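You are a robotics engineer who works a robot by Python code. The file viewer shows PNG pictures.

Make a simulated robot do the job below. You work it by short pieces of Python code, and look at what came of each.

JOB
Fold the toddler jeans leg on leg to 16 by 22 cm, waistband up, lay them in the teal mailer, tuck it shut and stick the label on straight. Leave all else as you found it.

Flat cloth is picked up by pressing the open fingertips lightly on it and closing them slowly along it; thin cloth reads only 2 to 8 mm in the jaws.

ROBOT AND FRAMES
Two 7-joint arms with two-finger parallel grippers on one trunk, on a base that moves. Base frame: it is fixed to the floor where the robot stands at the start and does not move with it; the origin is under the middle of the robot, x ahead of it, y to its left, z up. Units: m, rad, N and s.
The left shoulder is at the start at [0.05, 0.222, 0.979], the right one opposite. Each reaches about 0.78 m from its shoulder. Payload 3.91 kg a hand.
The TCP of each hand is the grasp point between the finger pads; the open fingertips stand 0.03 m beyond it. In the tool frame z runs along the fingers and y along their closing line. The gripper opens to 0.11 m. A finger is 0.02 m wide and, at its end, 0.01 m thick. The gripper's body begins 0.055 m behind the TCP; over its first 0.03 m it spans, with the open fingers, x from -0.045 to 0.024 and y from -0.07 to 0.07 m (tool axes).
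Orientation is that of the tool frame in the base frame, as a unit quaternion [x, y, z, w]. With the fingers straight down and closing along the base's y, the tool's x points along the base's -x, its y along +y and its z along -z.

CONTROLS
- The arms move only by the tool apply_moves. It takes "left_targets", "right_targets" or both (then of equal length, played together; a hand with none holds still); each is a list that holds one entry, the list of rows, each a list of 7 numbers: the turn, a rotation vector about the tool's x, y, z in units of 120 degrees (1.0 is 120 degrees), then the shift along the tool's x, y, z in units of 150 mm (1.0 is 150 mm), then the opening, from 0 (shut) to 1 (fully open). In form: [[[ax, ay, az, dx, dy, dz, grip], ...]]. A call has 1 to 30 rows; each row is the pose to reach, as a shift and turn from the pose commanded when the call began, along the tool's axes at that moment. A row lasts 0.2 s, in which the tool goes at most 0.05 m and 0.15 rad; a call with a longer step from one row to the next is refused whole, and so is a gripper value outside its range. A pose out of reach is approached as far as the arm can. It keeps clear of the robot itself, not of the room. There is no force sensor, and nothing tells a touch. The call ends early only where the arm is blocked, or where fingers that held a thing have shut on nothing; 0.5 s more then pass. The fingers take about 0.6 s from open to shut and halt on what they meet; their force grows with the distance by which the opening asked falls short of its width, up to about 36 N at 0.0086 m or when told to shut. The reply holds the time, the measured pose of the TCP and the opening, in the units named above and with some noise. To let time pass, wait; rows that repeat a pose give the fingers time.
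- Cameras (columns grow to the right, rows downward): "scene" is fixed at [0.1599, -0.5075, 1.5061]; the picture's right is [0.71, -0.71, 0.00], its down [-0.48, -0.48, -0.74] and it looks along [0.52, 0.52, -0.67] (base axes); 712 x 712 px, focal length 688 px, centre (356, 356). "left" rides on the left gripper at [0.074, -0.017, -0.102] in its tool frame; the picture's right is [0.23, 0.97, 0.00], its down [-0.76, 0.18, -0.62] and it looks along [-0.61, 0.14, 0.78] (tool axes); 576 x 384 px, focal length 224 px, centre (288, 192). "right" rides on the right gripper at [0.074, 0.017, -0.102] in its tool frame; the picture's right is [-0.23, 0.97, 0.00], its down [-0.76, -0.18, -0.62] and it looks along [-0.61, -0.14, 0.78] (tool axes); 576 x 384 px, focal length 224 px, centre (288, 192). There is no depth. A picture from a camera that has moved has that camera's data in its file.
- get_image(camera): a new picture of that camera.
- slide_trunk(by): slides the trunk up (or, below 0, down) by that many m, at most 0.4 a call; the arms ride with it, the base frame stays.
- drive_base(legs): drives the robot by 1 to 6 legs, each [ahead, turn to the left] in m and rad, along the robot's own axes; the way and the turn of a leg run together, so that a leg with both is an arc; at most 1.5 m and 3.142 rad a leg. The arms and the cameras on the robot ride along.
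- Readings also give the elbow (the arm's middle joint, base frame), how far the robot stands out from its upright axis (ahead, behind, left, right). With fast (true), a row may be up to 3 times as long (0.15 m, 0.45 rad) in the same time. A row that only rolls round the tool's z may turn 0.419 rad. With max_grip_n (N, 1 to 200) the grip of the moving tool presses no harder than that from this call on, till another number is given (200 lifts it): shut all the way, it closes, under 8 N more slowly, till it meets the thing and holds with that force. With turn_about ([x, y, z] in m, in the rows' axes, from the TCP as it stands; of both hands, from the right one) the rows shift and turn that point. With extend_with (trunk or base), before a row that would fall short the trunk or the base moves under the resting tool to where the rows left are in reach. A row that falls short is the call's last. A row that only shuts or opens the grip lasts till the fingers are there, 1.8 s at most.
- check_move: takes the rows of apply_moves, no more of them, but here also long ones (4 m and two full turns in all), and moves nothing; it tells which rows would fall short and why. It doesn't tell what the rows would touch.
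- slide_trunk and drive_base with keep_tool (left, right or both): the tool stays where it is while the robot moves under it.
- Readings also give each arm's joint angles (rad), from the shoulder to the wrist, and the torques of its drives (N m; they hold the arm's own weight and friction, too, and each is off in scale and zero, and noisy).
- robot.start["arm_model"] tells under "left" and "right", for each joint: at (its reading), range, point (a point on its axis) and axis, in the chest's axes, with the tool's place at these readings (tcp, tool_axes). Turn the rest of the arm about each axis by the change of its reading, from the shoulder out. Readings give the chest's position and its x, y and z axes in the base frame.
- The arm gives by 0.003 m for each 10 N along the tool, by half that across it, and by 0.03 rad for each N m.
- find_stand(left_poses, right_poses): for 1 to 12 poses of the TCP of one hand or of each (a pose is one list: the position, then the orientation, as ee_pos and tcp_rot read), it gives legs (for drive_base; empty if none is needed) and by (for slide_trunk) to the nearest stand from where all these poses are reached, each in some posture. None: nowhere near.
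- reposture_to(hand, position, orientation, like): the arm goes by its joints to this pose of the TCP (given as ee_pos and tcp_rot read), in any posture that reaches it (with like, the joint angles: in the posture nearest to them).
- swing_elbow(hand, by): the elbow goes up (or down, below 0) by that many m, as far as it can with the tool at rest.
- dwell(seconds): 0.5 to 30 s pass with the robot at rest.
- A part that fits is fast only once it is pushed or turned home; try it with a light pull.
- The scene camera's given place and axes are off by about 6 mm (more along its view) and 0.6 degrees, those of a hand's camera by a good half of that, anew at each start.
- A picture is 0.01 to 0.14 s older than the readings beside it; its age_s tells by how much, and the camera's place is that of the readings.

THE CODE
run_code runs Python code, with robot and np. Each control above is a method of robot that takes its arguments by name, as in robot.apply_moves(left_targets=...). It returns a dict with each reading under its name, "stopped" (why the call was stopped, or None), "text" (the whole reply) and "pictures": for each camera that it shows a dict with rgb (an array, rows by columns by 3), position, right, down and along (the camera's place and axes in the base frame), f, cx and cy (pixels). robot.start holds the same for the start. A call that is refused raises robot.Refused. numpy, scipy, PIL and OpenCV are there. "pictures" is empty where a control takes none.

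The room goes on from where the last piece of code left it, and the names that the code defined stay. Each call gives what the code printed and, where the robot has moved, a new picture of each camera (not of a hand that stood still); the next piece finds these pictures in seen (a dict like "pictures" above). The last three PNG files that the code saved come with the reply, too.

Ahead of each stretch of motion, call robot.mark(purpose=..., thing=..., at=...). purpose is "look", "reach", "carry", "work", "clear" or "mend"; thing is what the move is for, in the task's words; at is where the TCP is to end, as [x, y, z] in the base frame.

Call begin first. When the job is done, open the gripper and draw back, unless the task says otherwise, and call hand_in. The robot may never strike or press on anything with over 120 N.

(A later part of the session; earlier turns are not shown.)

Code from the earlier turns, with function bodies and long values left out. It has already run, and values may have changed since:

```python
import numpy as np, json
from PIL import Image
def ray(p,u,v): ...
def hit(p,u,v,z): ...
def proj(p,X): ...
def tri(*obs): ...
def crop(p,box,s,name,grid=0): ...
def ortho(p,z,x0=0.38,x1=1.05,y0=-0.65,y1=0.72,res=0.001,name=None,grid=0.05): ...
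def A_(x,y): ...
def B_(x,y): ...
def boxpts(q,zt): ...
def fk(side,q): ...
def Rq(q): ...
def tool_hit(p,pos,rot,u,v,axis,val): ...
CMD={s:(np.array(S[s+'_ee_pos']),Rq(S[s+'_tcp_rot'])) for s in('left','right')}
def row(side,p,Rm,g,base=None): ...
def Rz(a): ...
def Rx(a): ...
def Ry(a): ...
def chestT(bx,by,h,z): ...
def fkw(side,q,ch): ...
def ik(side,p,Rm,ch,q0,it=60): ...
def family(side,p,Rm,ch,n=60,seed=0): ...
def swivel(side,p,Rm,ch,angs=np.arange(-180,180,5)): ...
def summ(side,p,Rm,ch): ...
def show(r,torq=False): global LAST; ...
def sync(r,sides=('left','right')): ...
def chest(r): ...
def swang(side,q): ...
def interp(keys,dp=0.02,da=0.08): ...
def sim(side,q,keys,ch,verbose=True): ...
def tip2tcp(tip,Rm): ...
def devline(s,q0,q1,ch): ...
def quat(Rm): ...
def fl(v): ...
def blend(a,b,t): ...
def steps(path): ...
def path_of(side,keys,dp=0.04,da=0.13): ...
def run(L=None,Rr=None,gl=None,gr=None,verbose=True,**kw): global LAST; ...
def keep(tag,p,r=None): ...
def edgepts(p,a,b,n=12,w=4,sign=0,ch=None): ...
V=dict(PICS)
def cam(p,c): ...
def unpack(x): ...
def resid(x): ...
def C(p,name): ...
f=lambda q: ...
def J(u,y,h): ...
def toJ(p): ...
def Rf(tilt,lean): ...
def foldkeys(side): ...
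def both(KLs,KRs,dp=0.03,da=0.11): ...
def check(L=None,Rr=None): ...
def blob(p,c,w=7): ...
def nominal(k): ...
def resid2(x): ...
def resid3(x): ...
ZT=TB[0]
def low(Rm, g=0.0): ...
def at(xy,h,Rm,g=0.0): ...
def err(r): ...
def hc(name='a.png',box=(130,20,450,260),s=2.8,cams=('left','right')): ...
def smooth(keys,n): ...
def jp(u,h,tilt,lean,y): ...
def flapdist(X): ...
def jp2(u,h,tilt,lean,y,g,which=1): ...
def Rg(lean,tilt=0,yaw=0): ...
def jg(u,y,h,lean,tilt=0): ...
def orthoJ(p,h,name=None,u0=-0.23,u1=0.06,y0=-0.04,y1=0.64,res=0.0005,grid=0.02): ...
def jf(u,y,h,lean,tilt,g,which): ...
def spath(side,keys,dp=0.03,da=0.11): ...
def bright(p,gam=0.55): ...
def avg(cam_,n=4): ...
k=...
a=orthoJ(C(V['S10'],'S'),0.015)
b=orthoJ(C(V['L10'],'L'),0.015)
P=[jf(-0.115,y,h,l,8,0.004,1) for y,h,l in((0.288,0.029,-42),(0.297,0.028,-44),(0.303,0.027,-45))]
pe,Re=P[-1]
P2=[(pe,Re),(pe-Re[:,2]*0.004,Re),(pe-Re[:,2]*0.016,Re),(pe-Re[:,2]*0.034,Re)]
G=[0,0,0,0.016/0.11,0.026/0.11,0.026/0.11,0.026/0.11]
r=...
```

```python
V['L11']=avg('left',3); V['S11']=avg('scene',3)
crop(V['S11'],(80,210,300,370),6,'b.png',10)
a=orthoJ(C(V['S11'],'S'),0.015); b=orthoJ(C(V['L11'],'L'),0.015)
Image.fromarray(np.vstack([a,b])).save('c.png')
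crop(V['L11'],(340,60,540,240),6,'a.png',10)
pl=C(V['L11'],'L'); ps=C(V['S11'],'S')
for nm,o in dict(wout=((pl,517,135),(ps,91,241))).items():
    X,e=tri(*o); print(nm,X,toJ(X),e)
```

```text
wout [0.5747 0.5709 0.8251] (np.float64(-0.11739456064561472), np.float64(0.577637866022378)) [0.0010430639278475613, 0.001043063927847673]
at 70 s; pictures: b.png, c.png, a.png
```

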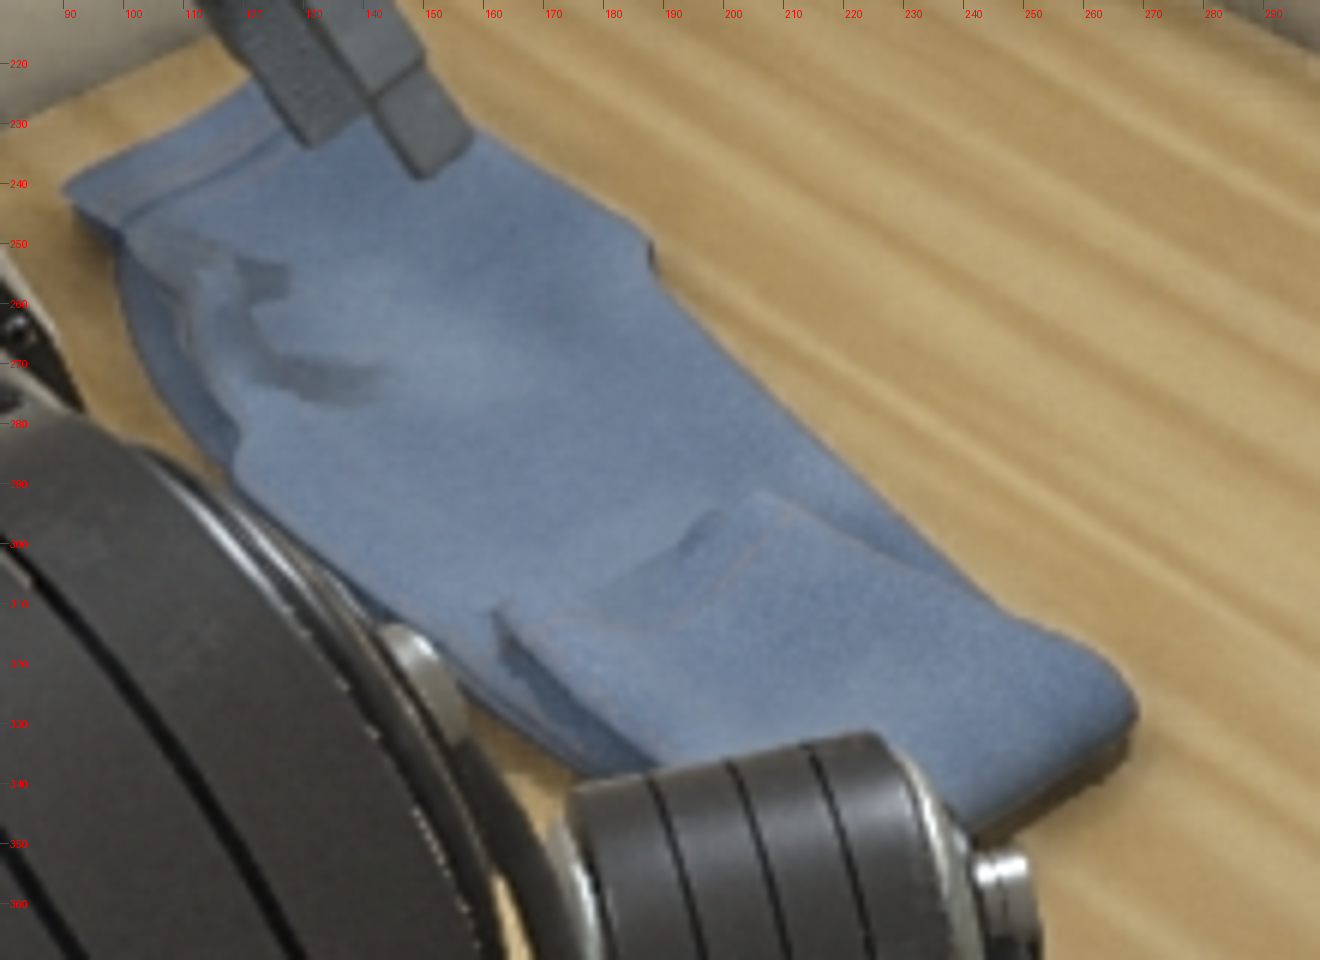

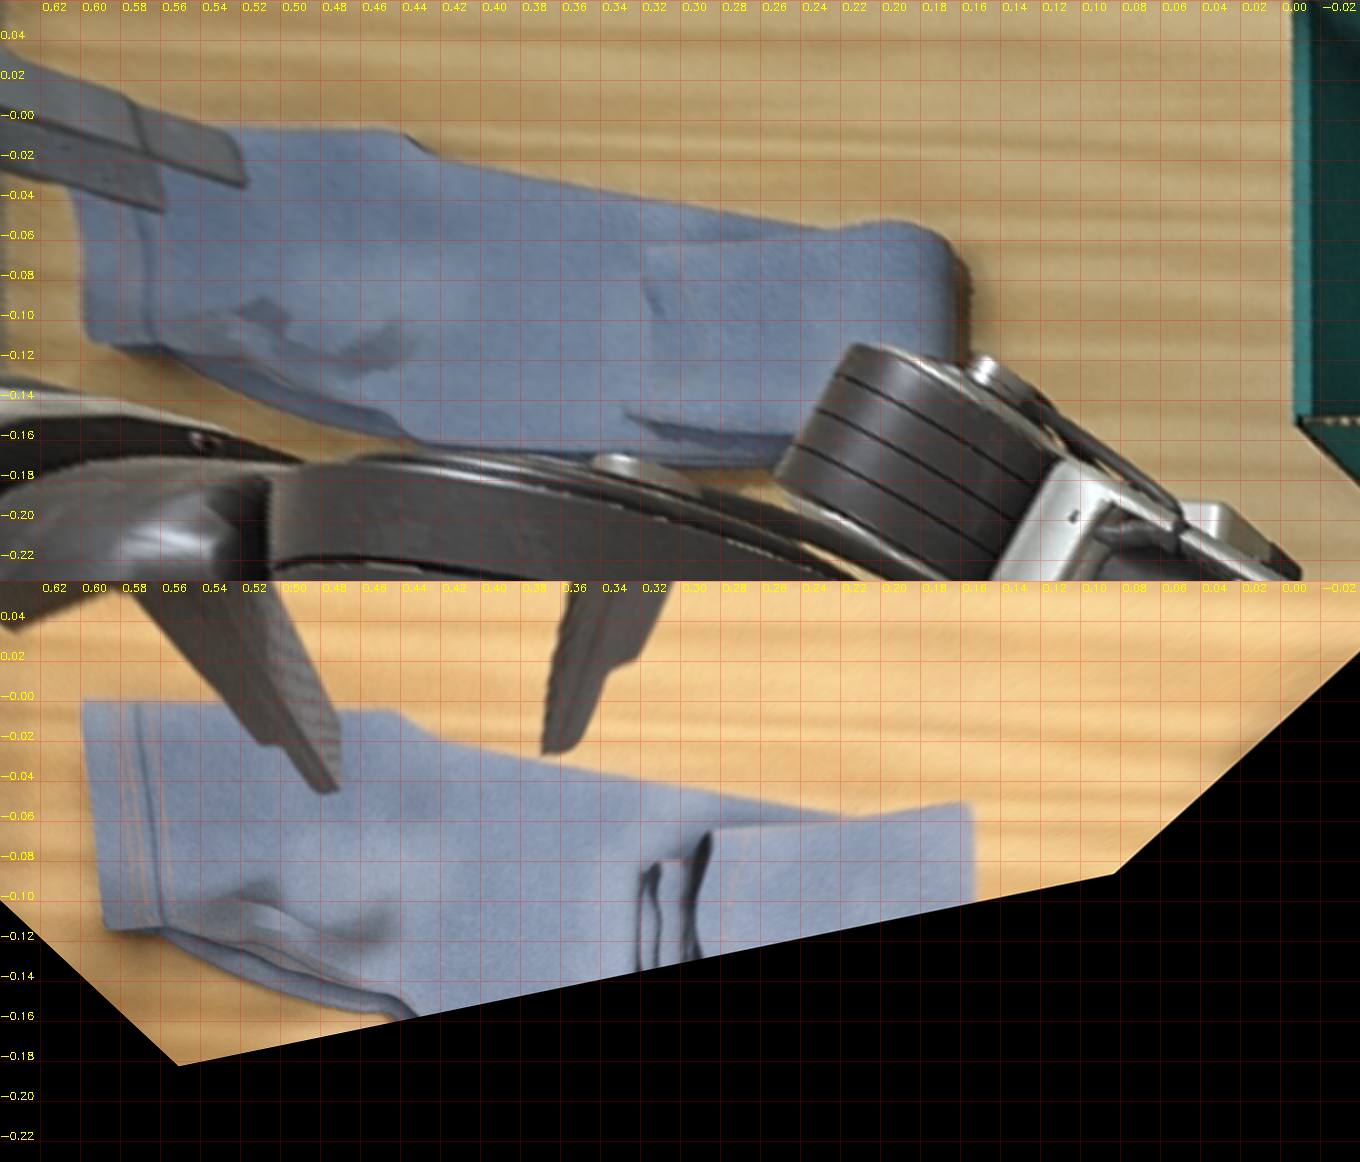

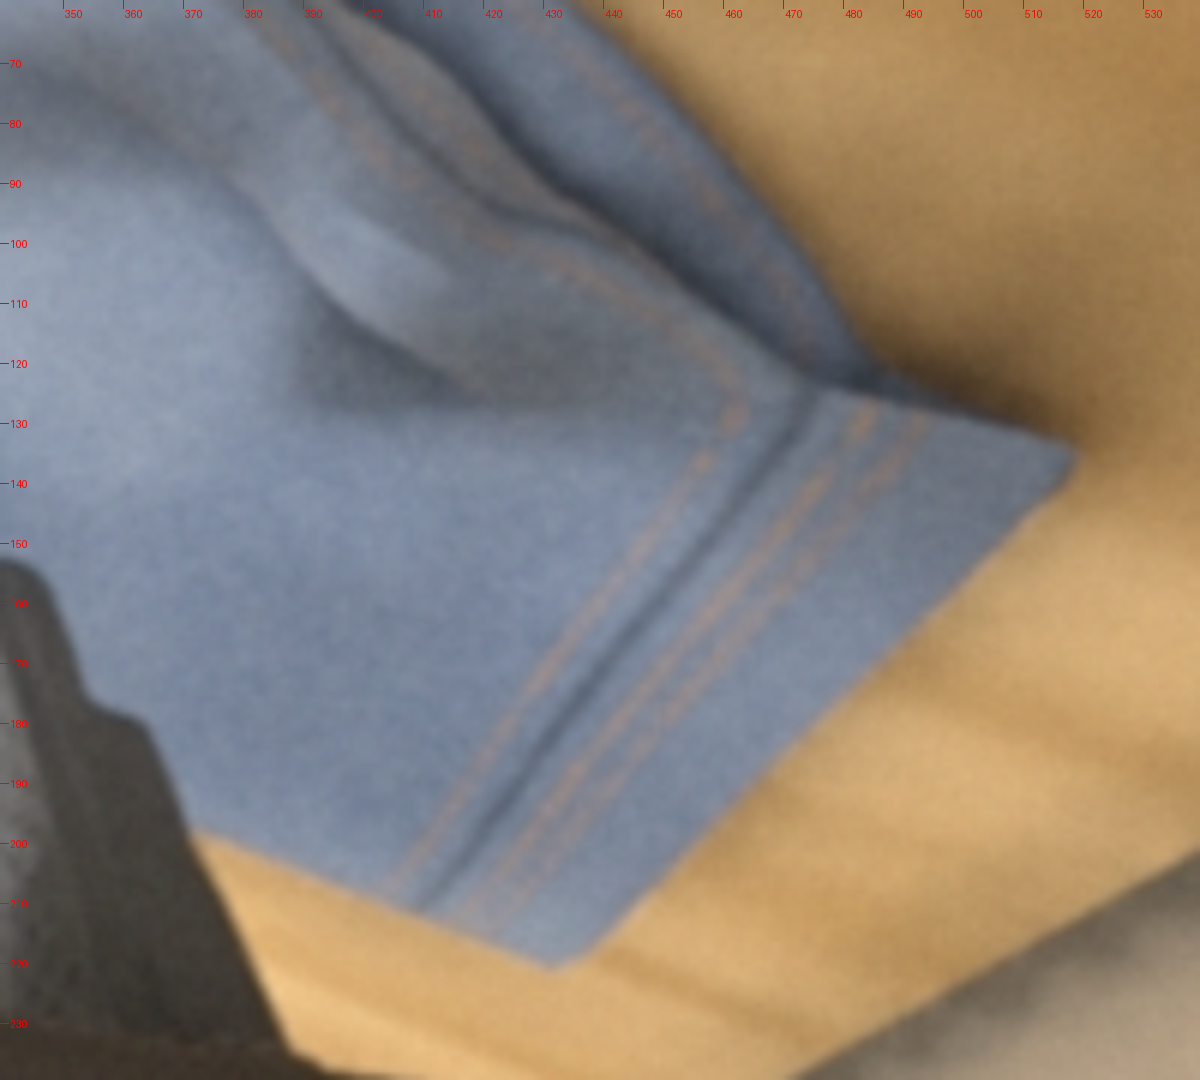

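```python
g=0.052; uW=-0.062; yW=0.549
P=spath('left',[jf(uW-0.005,yW-0.015,0.055,-9,10,g,-1),jf(uW,yW,0.034,-7,7,g,-1)])+[jf(uW,yW,h,-7,7,g,-1) for h in(0.022,0.012,0.0052)]
_,res=sim('left',r['left_joint angles'],[CMD['left'],P[-4],P[-1]],chest(r))
print('elbow',max(x[1][3][1] for x in res),'wrist',max(x[1][5][1] for x in res),'body',max((p+Rm@[0,0.053,-0.10])[1] for _,_,p,Rm in res))
robot.mark(purpose='reach',thing='toddler jeans (waistband)',at=fl(P[-1][0]))
if check(L=P) and max(x[1][3][1] for x in res)<0.555:
    r=run(L=P,gl=g/0.11); err(r)
```

```text
[0.627 0.575 0.859] q [ 0.33  0.94 -0.14  1.2   1.08 -1.47 -0.19] sw 42 elb [0.326 0.515 1.059] ely 0.515 0.519 
    [0.627 0.575 0.83 ] q [ 0.34  0.9  -0.17  1.12  1.05 -1.41 -0.23] sw 39 elb [0.33  0.508 1.05 ] ely 0.508 0.513 
elbow 0.5185494653146173 wrist 0.5964799543840023 body 0.638691251319543
check: every row is in reach
t 72.3 stopped None base [0.2057, 0.0556, 0.01] chest [0.203, 0.0518, 1.2197] out [0.47, 0.29, 0.59, 0.45]
  left [0.6269, 0.5749, 0.8346] [-0.025, 0.996, -0.058, 0.065] gap 0.0522 elb [0.329, 0.509, 1.051] q [0.337, 0.908, -0.164, 1.131, 1.054, -1.412, -0.225] 
  right [0.3877, -0.0801, 0.8754] [0.708, -0.706, -0.02, 0.017] gap 0.0578 elb [0.279, -0.323, 0.966] q [0.033, 0.597, -0.864, 2.48, 0.496, -2.004, -0.407] 
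  err left [0.2 0.2 4.3] mm [ 0.002 -0.005  0.   ] [5.0, 8.97, 2.85, 2.04, 0.07, 0.01, 0.12] gap 0.0522
  err right [-0.3 -0.7  0.1] mm [ 0.001 -0.001 -0.   ] [3.0, 1.94, 1.13, 4.24, 0.0, 0.1, 0.03] gap 0.0578
at 72 s; pictures: scene, left
```

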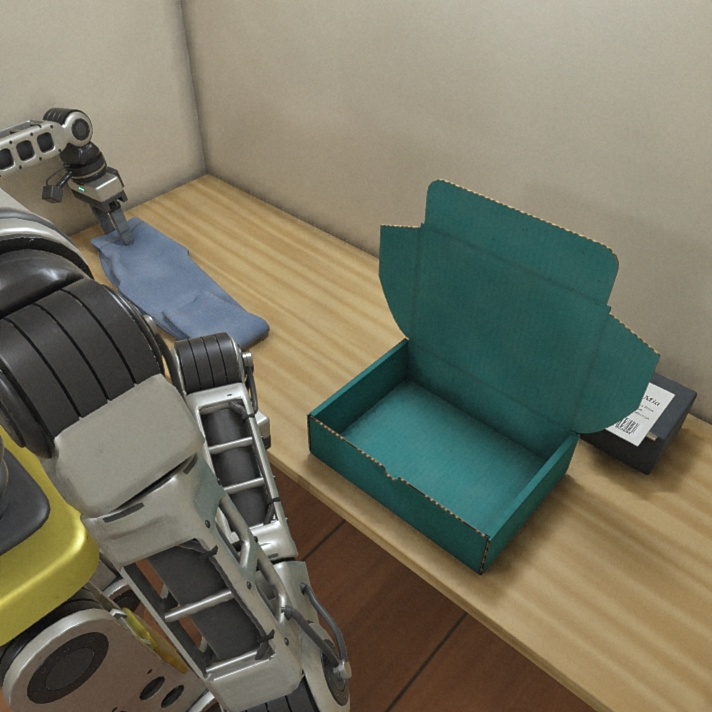

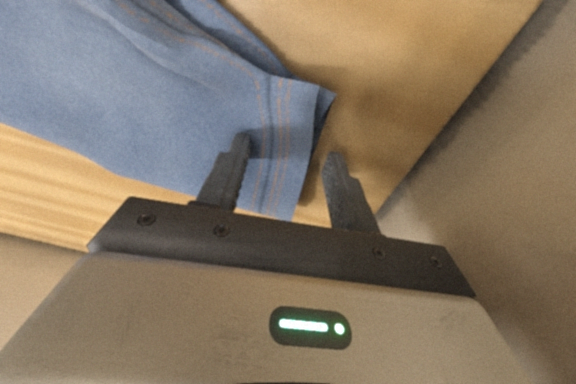

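```python
gs=list(np.arange(0.048,0.011,-0.004))+[0.006,0.0]
P=[jf(uW,yW,0.0055,-7-6*min(1,(0.052-g)/0.036),7,max(g,0.013),-1) for g in gs]
robot.mark(purpose='work',thing='toddler jeans (pinch the waistband)',at=fl(P[-1][0]))
r=run(L=P,gl=[g/0.11 for g in gs]); err(r); V['L12']=avg('left',4); crop(bright(V['L12'],0.75),(200,30,400,235),5,'a.png',10)
```

```text
t 75.2 stopped None base [0.2057, 0.0556, 0.01] chest [0.2033, 0.0524, 1.2195] out [0.47, 0.29, 0.59, 0.45]
  left [0.6284, 0.5592, 0.8344] [-0.021, 0.991, -0.11, 0.067] gap 0.01 elb [0.332, 0.505, 1.047] q [0.342, 0.887, -0.136, 1.107, 1.129, -1.443, -0.264] 
  right [0.3879, -0.0797, 0.8753] [0.708, -0.706, -0.02, 0.018] gap 0.0578 elb [0.279, -0.323, 0.965] q [0.033, 0.597, -0.864, 2.48, 0.496, -2.005, -0.407] 
  err left [0.9 0.9 2.6] mm [ 0.002 -0.006 -0.   ] [5.75, 8.75, 3.02, 2.09, 0.17, 0.03, 0.04] gap 0.01
  err right [-0.1 -0.3  0. ] mm [0. 0. 0.] [3.44, 2.18, 1.21, 4.61, 0.06, 0.0, 0.06] gap 0.0578
at 75 s; pictures: scene, left, a.png
```

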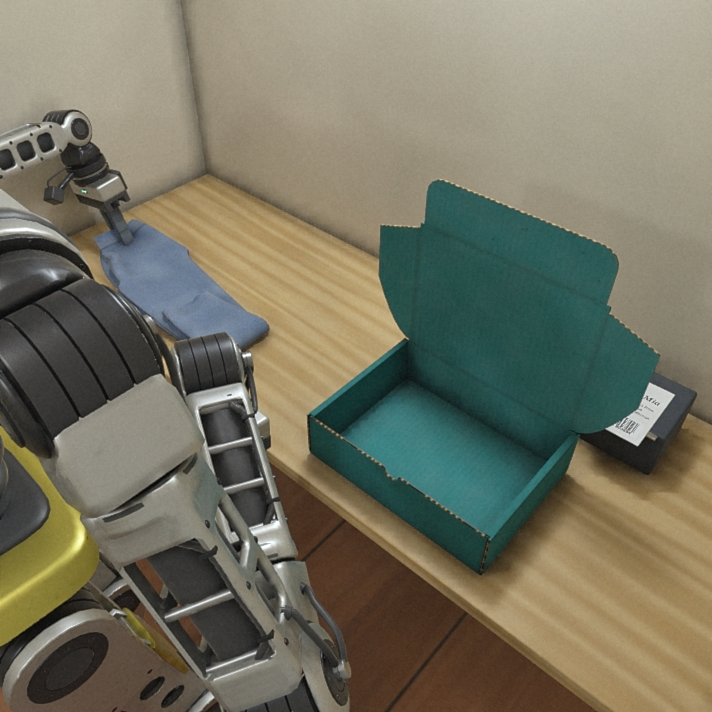

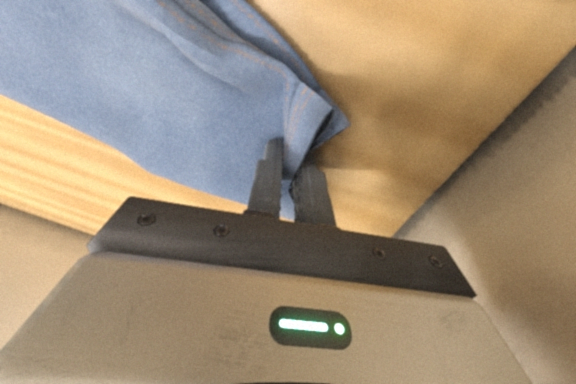

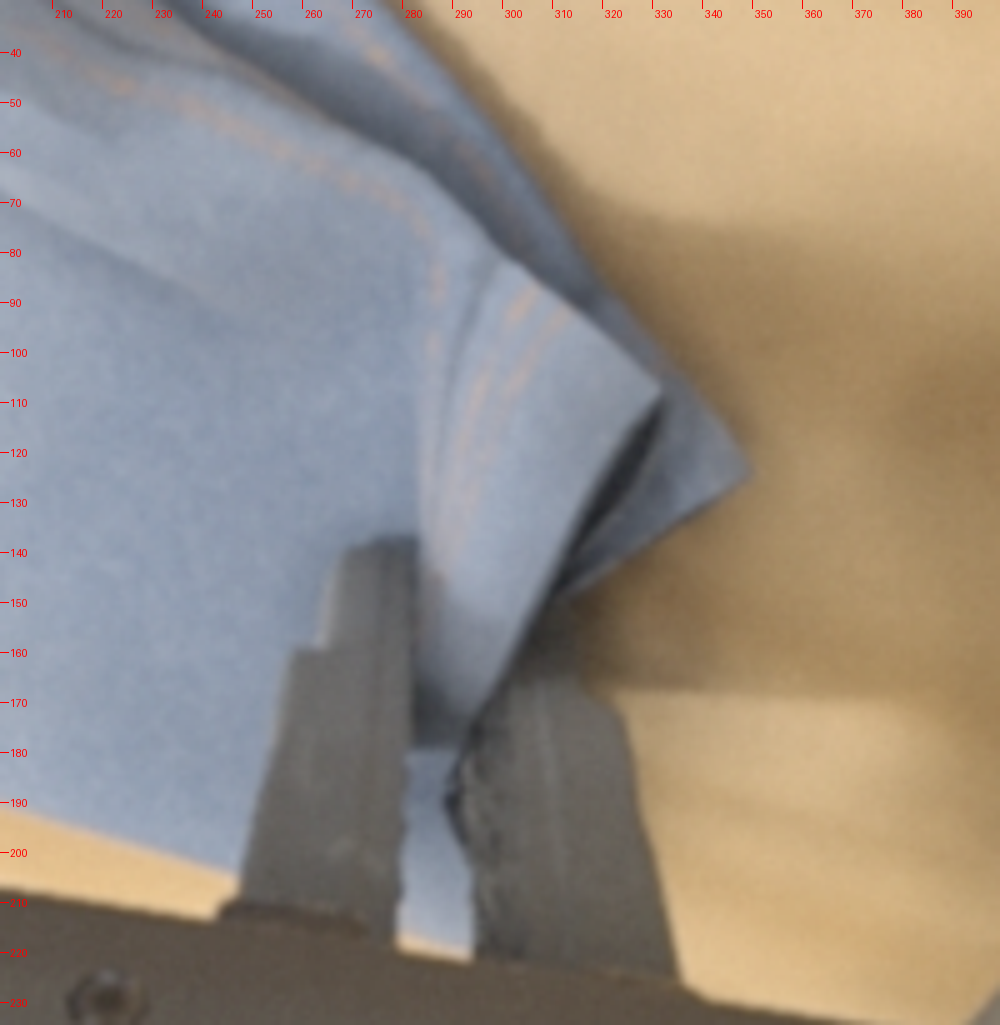

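```python
k=[(0.549,0.008,-13,7),(0.54,0.05,-4,12),(0.50,0.105,6,18),(0.44,0.138,16,22),(0.38,0.143,24,22),(0.32,0.125,30,20),(0.27,0.085,35,15),(0.243,0.048,38,10)]
P=[jf(uW-0.002,y,h,l,t,0.010,-1) for y,h,l,t in smooth(k,26)]
print(steps([CMD['left']]+P)); _,res=sim('left',r['left_joint angles'],[CMD['left']]+P[1::4],chest(r)); print('elbow',max(x[1][3][1] for x in res))
robot.mark(purpose='work',thing='toddler jeans (fold the waist over)',at=fl(P[-1][0]))
if check(L=P) and max(x[1][3][1] for x in res)<0.555:
    r=run(L=P); err(r)
```

```text
(np.float64(0.02081331593925158), 0.05626771390542408)
    [0.624 0.551 0.856] q [ 0.24  0.94 -0.1   1.31  1.1  -1.43 -0.13] sw 42 elb [0.31  0.515 1.052] ely 0.508 0.515 
    [0.623 0.519 0.913] q [ 0.11  1.02 -0.05  1.7   0.95 -1.44  0.19] sw 51 elb [0.285 0.529 1.066] ely 0.517 0.529 
    [0.624 0.453 0.959] q [ 0.22  0.98 -0.19  2.02  0.67 -1.65  0.51] sw 54 elb [0.304 0.521 1.059] ely 0.521 0.529 
    [0.628 0.383 0.969] q [ 0.45  0.79 -0.49  2.09  0.4  -1.94  0.67] sw 51 elb [0.358 0.48  1.032] ely 0.480 0.517 
    [0.633 0.314 0.954] q [ 0.99  0.77 -1.26  1.99  0.63 -1.97  1.16] sw 77 elb [0.442 0.471 1.101] ely 0.471 0.483 
    [0.639 0.256 0.913] q [ 1.11  0.52 -1.51  1.75  0.73 -1.99  1.3 ] sw 87 elb [0.49  0.408 1.101] ely 0.408 0.464 
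    [0.644 0.225 0.873] q [ 1.07  0.35 -1.55  1.5   0.74 -1.97  1.26] sw 89 elb [0.501 0.36  1.081] ely 0.360 0.401 
elbow 0.5286354921671942
check: every row is in reach
t 80.8 stopped None base [0.2057, 0.0556, 0.01] chest [0.2038, 0.0527, 1.2193] out [0.48, 0.29, 0.37, 0.45]
  left [0.6434, 0.224, 0.8726] [-0.056, 0.941, 0.327, 0.075] gap 0.0095 elb [0.512, 0.359, 1.101] q [1.155, 0.342, -1.677, 1.504, 0.85, -1.909, 1.33] 
  right [0.3883, -0.0795, 0.8752] [0.708, -0.706, -0.02, 0.018] gap 0.0578 elb [0.279, -0.323, 0.965] q [0.033, 0.597, -0.864, 2.48, 0.496, -2.005, -0.407] 
  err left [-0.1 -0.5 -0.4] mm [ 0.001 -0.004 -0.   ] [11.9, 0.62, 5.8, 1.17, -0.47, -0.42, -0.04] gap 0.0095
  err right [ 0.3 -0.1 -0.1] mm [0. 0. 0.] [3.53, 1.74, 1.46, 4.73, 0.06, -0.08, 0.07] gap 0.0578
at 81 s; pictures: scene, left
```

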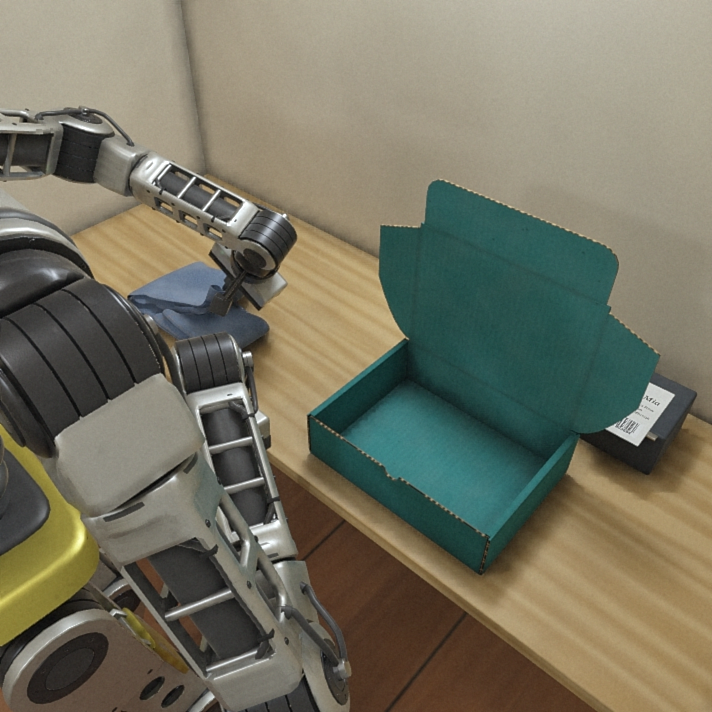

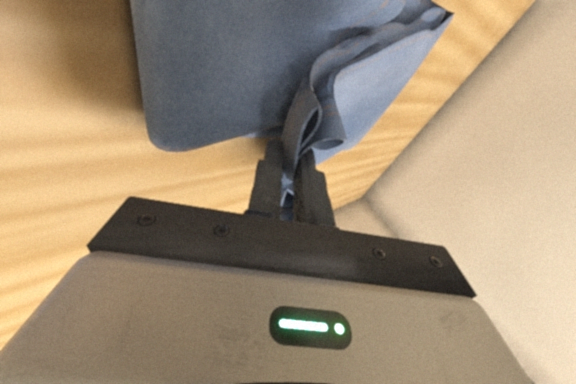

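```python
V['L13']=avg('left',3); V['S13']=avg('scene',3)
crop(bright(V['S13'],0.8),(110,230,300,370),7,'b.png',10)
crop(bright(V['L13'],0.8),(120,0,480,230),3.8,'a.png',10)
pl=C(V['L13'],'L'); ps=C(V['S13'],'S')
a=orthoJ(ps,0.022,y0=0.08,y1=0.5); b=orthoJ(pl,0.022,y0=0.08,y1=0.5)
Image.fromarray(np.vstack([a,b])).save('c.png')
X,e=tri((pl,453,13),(ps,127,296)); print(X,toJ(X),e)
```

```text
[0.5358 0.3831 0.8248] (np.float64(-0.16704836257206676), np.float64(0.3926845123923378)) [0.0008277973644145438, 0.0008277973644144283]
at 81 s; pictures: b.png, a.png, c.png
```

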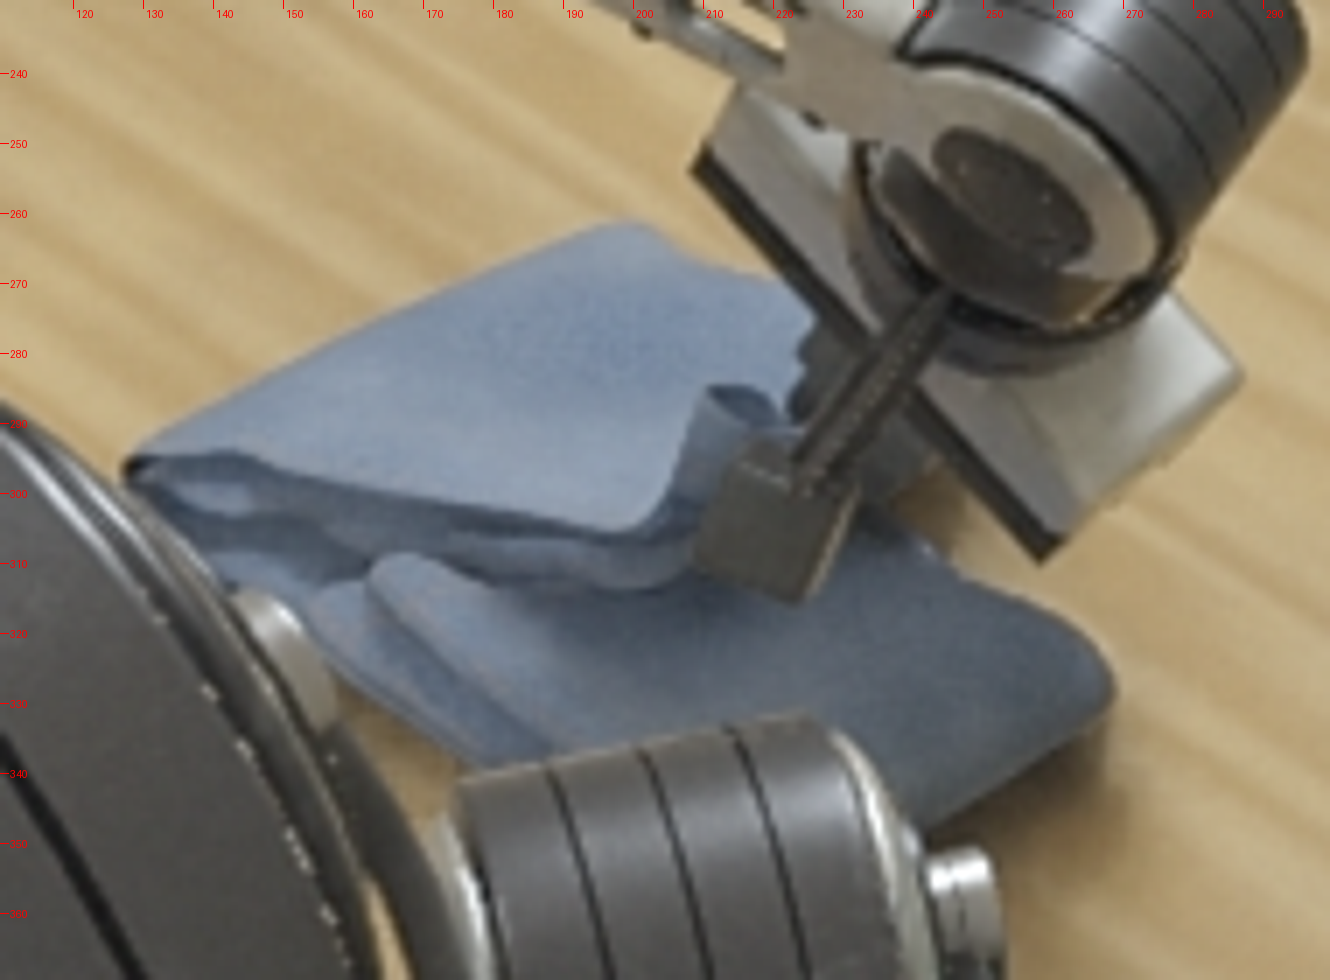

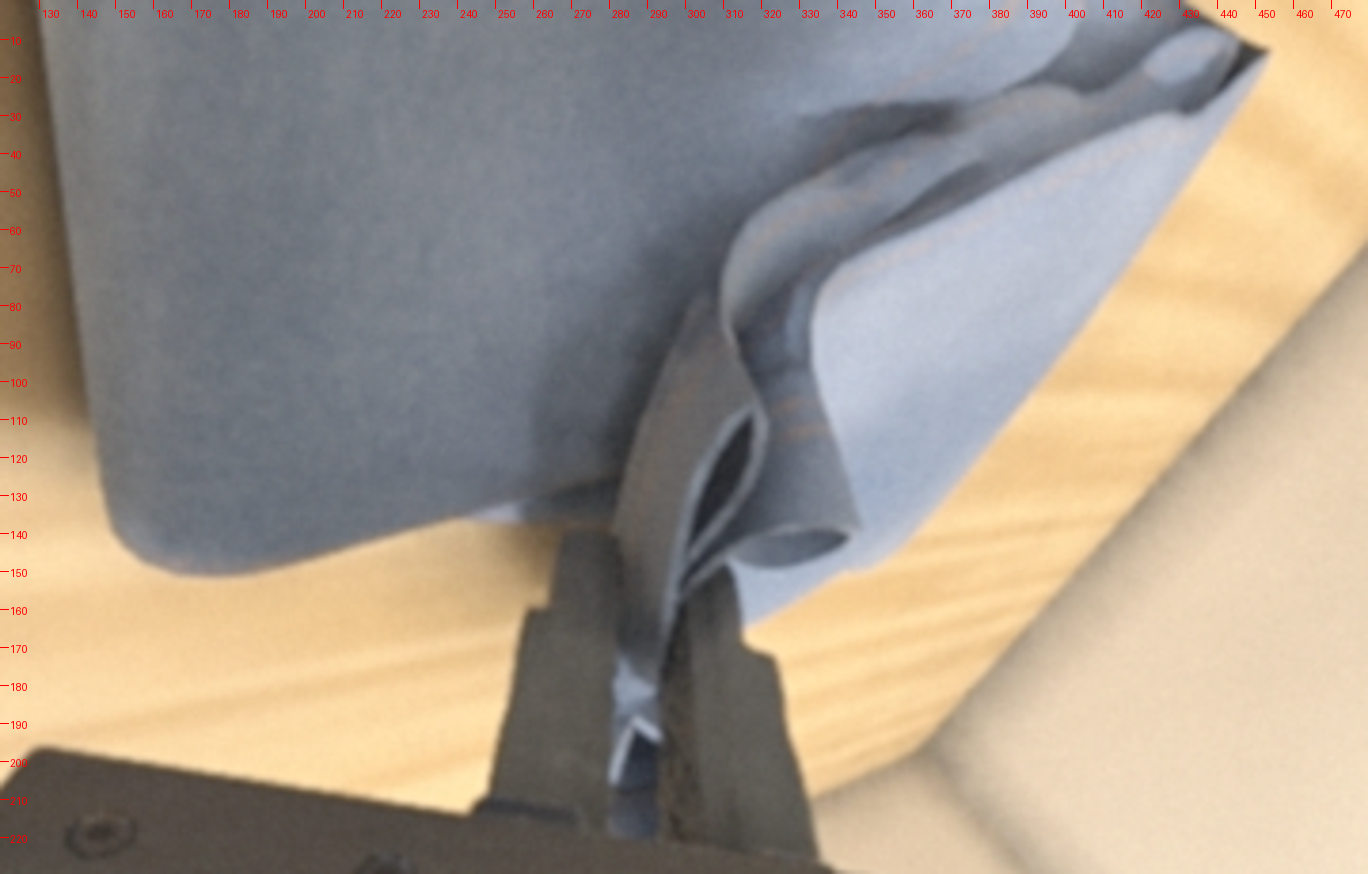

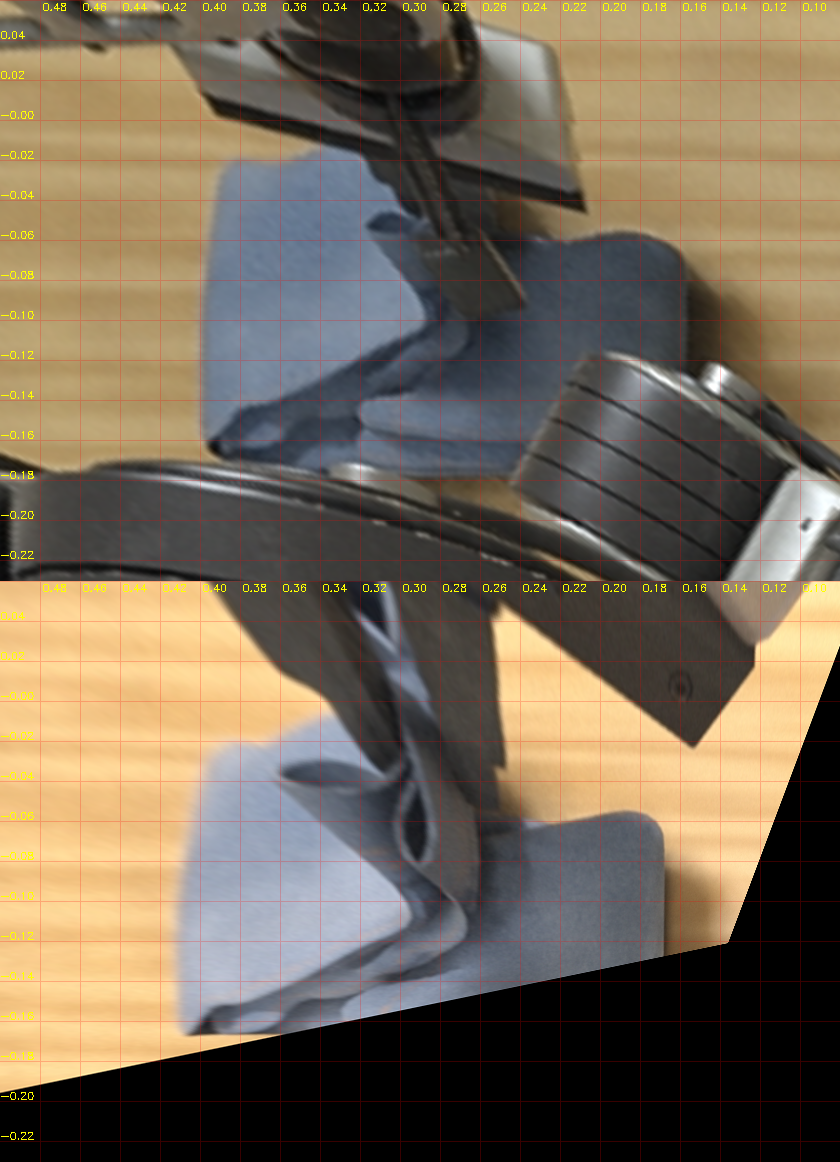

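```python
uE=uW-0.003
P=[jf(uE,y,h,l,9,0.010,-1) for y,h,l in((0.237,0.043,39),(0.232,0.038,40))]
n=7; gs=np.linspace(0.016,0.056,n); T=np.linspace(1/n,1,n)
P2=[jf(uE,0.2395+0.004*t,0.044,40-32*t,9,g,1) for t,g in zip(T,gs)]
print(steps([CMD['left']]+P+P2)); _,res=sim('left',r['left_joint angles'],[CMD['left'],P[-1],P2[-1]],chest(r))
robot.mark(purpose='work',thing='toddler jeans (lay the waistband flat)',at=fl(P2[-1][0]))
if check(L=P+P2):
    r=run(L=P+P2,gl=[0,0]+list(gs/0.11)); err(r)
```

```text
(np.float64(0.008304806479266335), 0.07978648009116944)
    [0.644 0.213 0.863] q [ 1.14  0.27 -1.69  1.42  0.85 -1.92  1.32] sw 97 elb [0.515 0.34  1.095] ely 0.340 0.350 
    [0.644 0.208 0.868] q [ 1.09  0.6  -1.5   1.72  0.95 -1.51  1.22] sw 86 elb [0.478 0.429 1.101] ely 0.347 0.429 
check: every row is in reach
t 83.3 stopped None base [0.2057, 0.0556, 0.01] chest [0.2038, 0.0526, 1.2195] out [0.48, 0.29, 0.43, 0.45]
  left [0.6447, 0.2073, 0.8686] [-0.034, 0.994, 0.073, 0.076] gap 0.0555 elb [0.483, 0.428, 1.109] q [1.126, 0.597, -1.545, 1.721, 0.97, -1.487, 1.236] 
  right [0.3882, -0.0797, 0.8752] [0.708, -0.706, -0.02, 0.018] gap 0.0578 elb [0.279, -0.323, 0.965] q [0.033, 0.597, -0.864, 2.48, 0.496, -2.005, -0.407] 
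  err left [ 0.6 -0.4  0.4] mm [0.002 0.001 0.   ] [11.5, 1.12, 5.93, 1.16, -0.31, -0.14, 0.04] gap 0.0555
  err right [ 0.2 -0.3 -0.1] mm [0. 0. 0.] [3.43, 1.59, 1.16, 4.66, 0.04, -0.01, 0.09] gap 0.0578
at 83 s; pictures: scene, left
```

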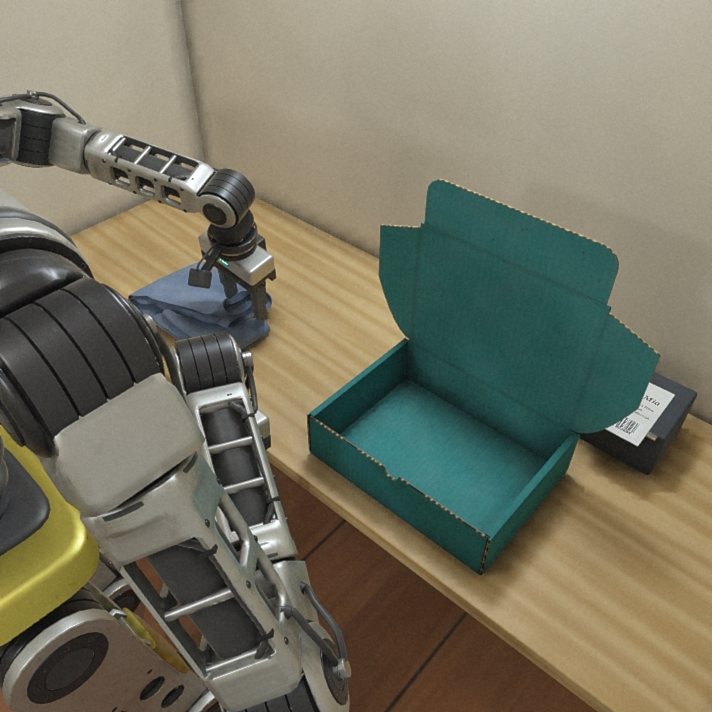

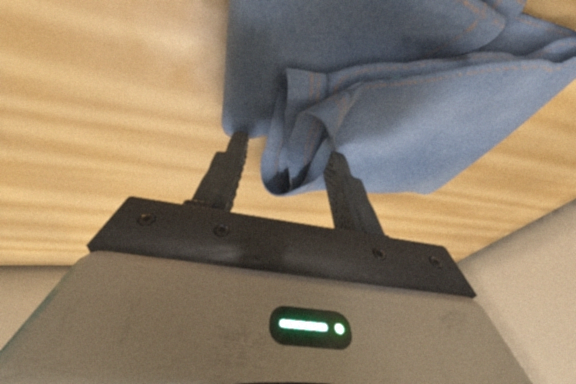

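```python
V['L14']=avg('left',4); V['S14']=avg('scene',4)
crop(bright(V['S14'],0.7),(120,245,290,360),8,'b.png',10)
crop(bright(V['L14'],0.8),(210,0,470,215),5.2,'a.png',10)
```

```text
at 83 s; pictures: b.png, a.png
```

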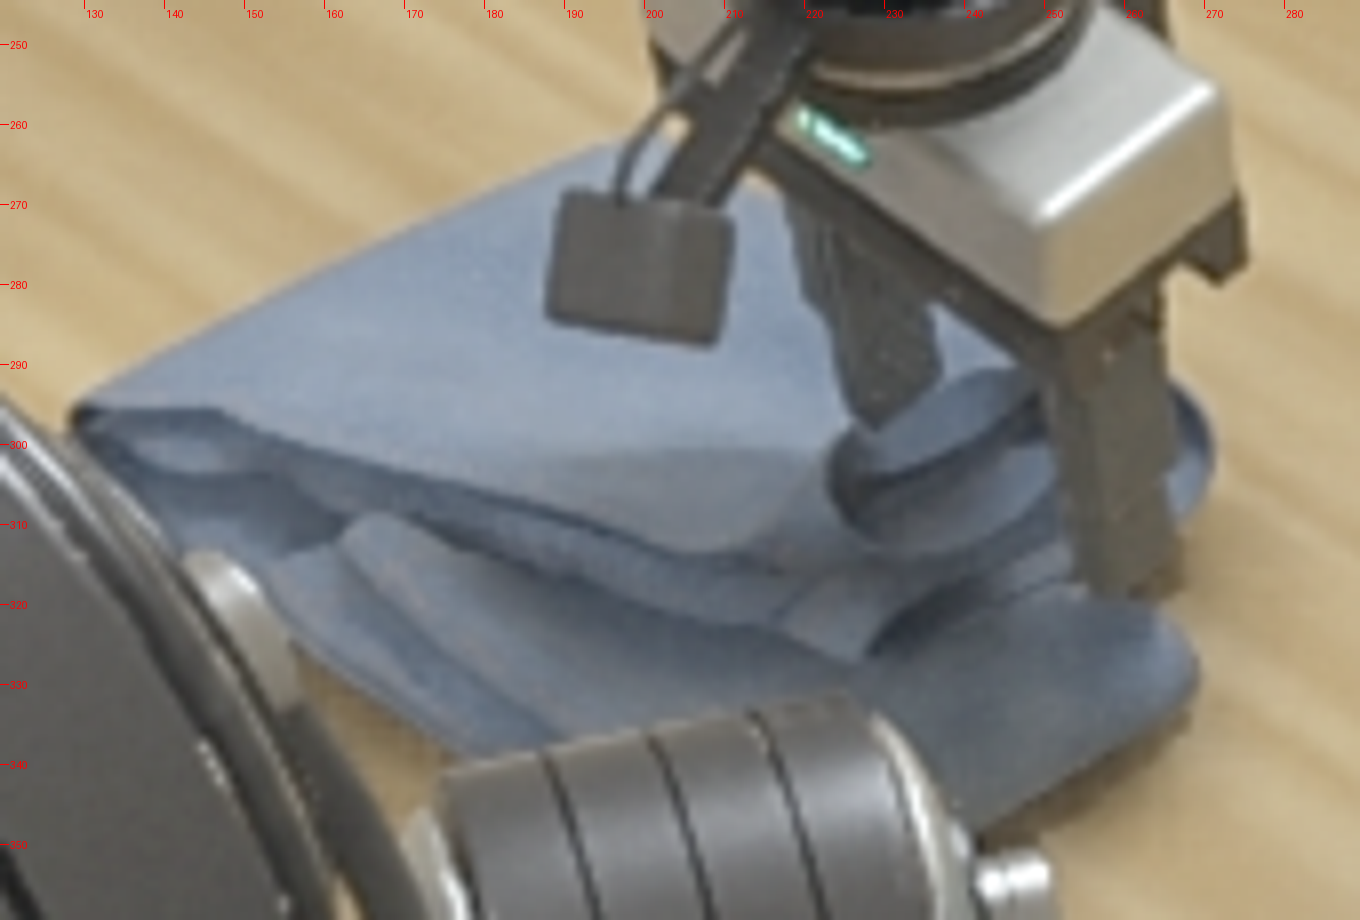

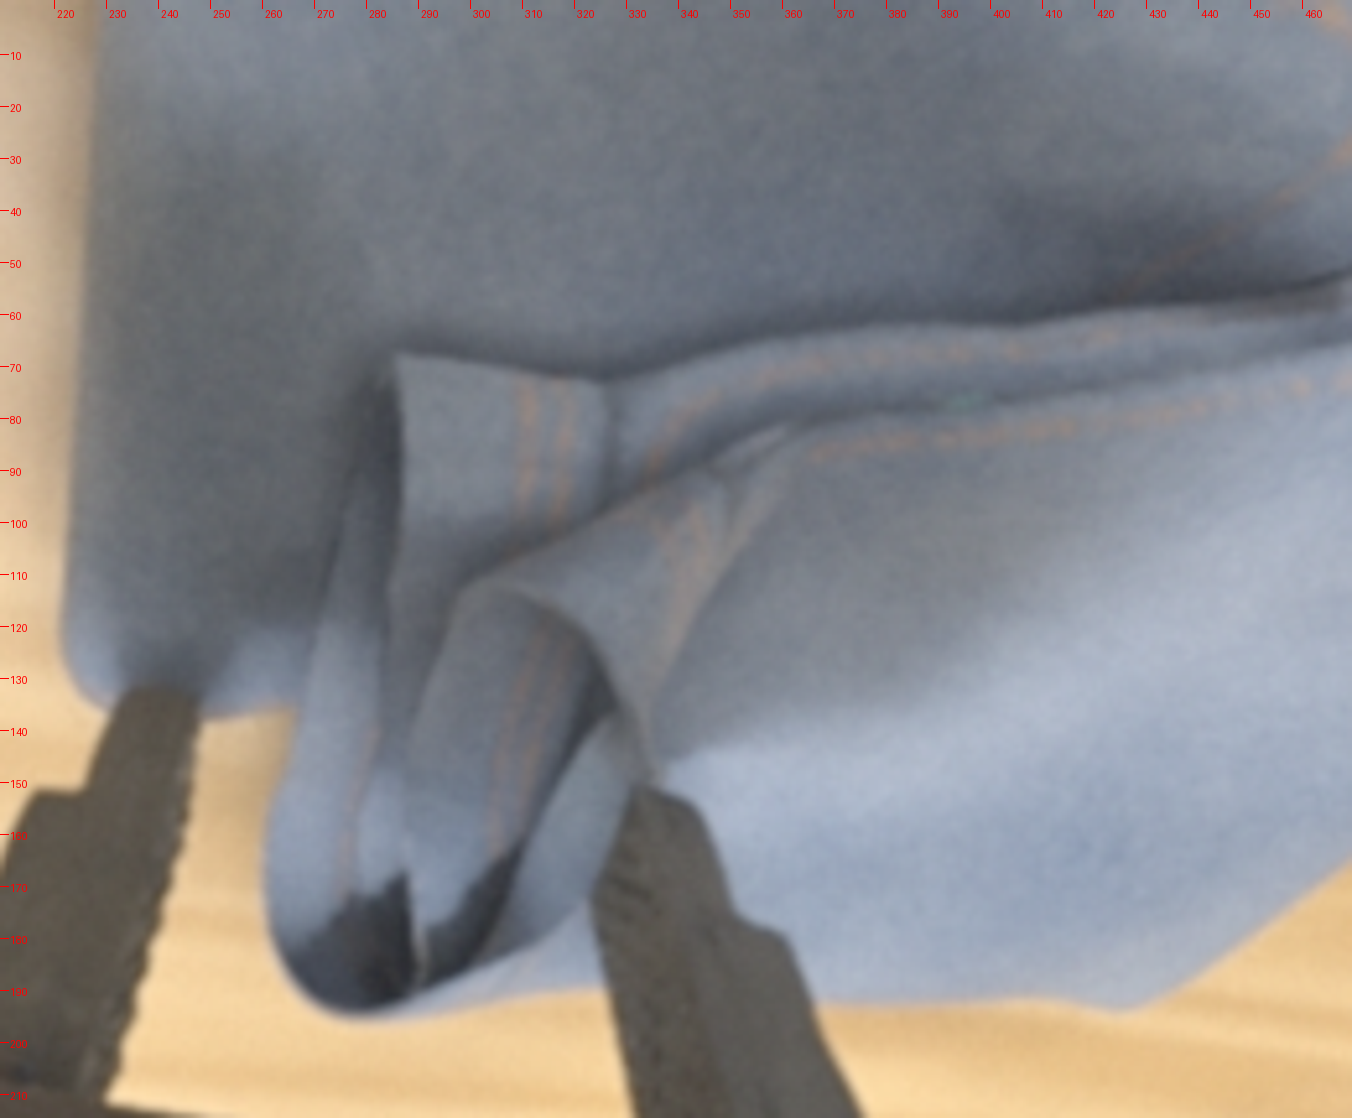

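```python
pl=C(V['L14'],'L'); ps=C(V['S14'],'S')
def epi(pa,ua,pb,hs=(0.01,0.02,0.03,0.04,0.05)):
    for h in hs:
        X=hit(pa,*ua,ZT+h); print('   h',h,np.round(toJ(X),3),proj(pb,X).round(1))
for nm,u in dict(lowcorner=(286,68),rimnear=(305,112),flapnear=(327,138),flapfar=(297,187),flapedge=(320,175),farend=(275,195),top=(380,130)).items():
    print(nm); epi(pl,u,ps)
```

```text
lowcorner
   h 0.01 [-0.109  0.206] [230.4 335.5]
   h 0.02 [-0.112  0.204] [228.7 332.3]
   h 0.03 [-0.116  0.202] [227.  328.9]
   h 0.04 [-0.119  0.2  ] [225.2 325.5]
   h 0.05 [-0.123  0.198] [223.5 322.1]
rimnear
   h 0.01 [-0.082  0.227] [234.5 321.8]
   h 0.02 [-0.087  0.223] [232.6 319.4]
   h 0.03 [-0.092  0.22 ] [230.7 316.9]
   h 0.04 [-0.098  0.217] [228.7 314.4]
   h 0.05 [-0.103  0.214] [226.7 311.8]
flapnear
   h 0.01 [-0.063  0.252] [233.2 309.7]
   h 0.02 [-0.069  0.247] [231.4 308. ]
   h 0.03 [-0.076  0.242] [229.6 306.3]
   h 0.04 [-0.082  0.237] [227.7 304.5]
   h 0.05 [-0.089  0.232] [225.8 302.7]
flapfar
   h 0.01 [0.    0.244] [264.8 294.5]
   h 0.02 [-0.011  0.239] [261.3 293.7]
   h 0.03 [-0.021  0.235] [257.8 292.9]
   h 0.04 [-0.032  0.231] [254.2 292. ]
   h 0.05 [-0.043  0.226] [250.4 291.1]
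flapedge
   h 0.01 [-0.02   0.262] [248.7 295.6]
   h 0.02 [-0.029  0.256] [246.1 294.7]
   h 0.03 [-0.039  0.25 ] [243.5 293.8]
   h 0.04 [-0.048  0.245] [240.8 292.9]
   h 0.05 [-0.058  0.239] [238.  291.9]
farend
   h 0.01 [0.016 0.224] [279.6 295.2]
   h 0.02 [0.004 0.221] [275.3 294.4]
   h 0.03 [-0.008  0.218] [270.9 293.5]
   h 0.04 [-0.02   0.215] [266.5 292.6]
   h 0.05 [-0.031  0.212] [261.9 291.6]
top
   h 0.01 [-0.078  0.293] [209.6 303.5]
   h 0.02 [-0.084  0.286] [209.2 302.1]
   h 0.03 [-0.089  0.278] [208.7 300.8]
   h 0.04 [-0.095  0.27 ] [208.2 299.4]
   h 0.05 [-0.1    0.263] [207.8 298. ]
at 83 s; pictures: none, as the robot has not moved
```

```python
g=0.056; u_=-0.068
k=[(0.2435,0.044,8),(0.252,0.051,2),(0.268,0.044,-6),(0.268,0.029,-11),(0.25,0.028,-12),(0.225,0.030,-12),(0.20,0.036,-12),(0.185,0.045,-12),(0.195,0.07,-10),(0.25,0.09,-8)]
P=[jf(u_,y,h,l,9,g,1) for y,h,l in smooth(k,15)]
print(steps([CMD['left']]+P)); _,res=sim('left',r['left_joint angles'],[CMD['left']]+P[2::3],chest(r))
robot.mark(purpose='work',thing='toddler jeans (stroke the waistband flat)',at=fl(P[-4][0]))
if check(L=P) and max(x[1][3][1] for x in res)<0.555:
    r=run(L=P); err(r)
    V['L15']=avg('left',3); V['S15']=avg('scene',3)
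    crop(bright(V['S15'],0.8),(120,245,290,360),8,'b.png',10)
```

```text
(np.float64(0.041476038095875356), 0.088783940076835)
    [0.638 0.237 0.876] q [ 1.08  0.82 -1.47  1.83  1.07 -1.26  1.09] sw 86 elb [0.442 0.481 1.118] ely 0.439 0.481 
    [0.638 0.234 0.862] q [ 1.02  0.86 -1.44  1.8   1.13 -1.11  1.  ] sw 85 elb [0.429 0.489 1.111] ely 0.483 0.489 
    [0.641 0.189 0.865] q [ 1.03  0.74 -1.45  1.78  1.08 -1.16  1.1 ] sw 85 elb [0.451 0.463 1.102] ely 0.463 0.484 
    [0.642 0.16  0.882] q [ 1.07  0.66 -1.44  1.78  1.08 -1.22  1.16] sw 84 elb [0.467 0.445 1.102] ely 0.445 0.458 
    [0.639 0.222 0.922] q [ 1.14  0.83 -1.41  1.89  1.17 -1.31  1.1 ] sw 84 elb [0.446 0.484 1.132] ely 0.450 0.484 
check: every row is in reach
t 86.7 stopped None base [0.2057, 0.0556, 0.01] chest [0.2039, 0.0525, 1.2185] out [0.47, 0.29, 0.49, 0.45]
  left [0.6391, 0.2219, 0.9217] [-0.024, 0.994, -0.069, 0.079] gap 0.0555 elb [0.446, 0.485, 1.133] q [1.145, 0.834, -1.415, 1.892, 1.178, -1.309, 1.094] 
  right [0.3882, -0.0796, 0.8753] [0.708, -0.706, -0.02, 0.018] gap 0.0578 elb [0.279, -0.323, 0.964] q [0.035, 0.595, -0.862, 2.484, 0.497, -2.009, -0.405] 
  err left [ 0.1 -0.4 -0.2] mm [-0.004  0.002  0.001] [10.77, 1.88, 5.97, 1.11, -0.14, 0.07, 0.04] gap 0.0555
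  err right [ 0.2 -0.2  0. ] mm [0. 0. 0.] [3.34, 1.82, 1.16, 4.75, 0.0, -0.03, 0.1] gap 0.0578
at 87 s; pictures: scene, left, b.png
```

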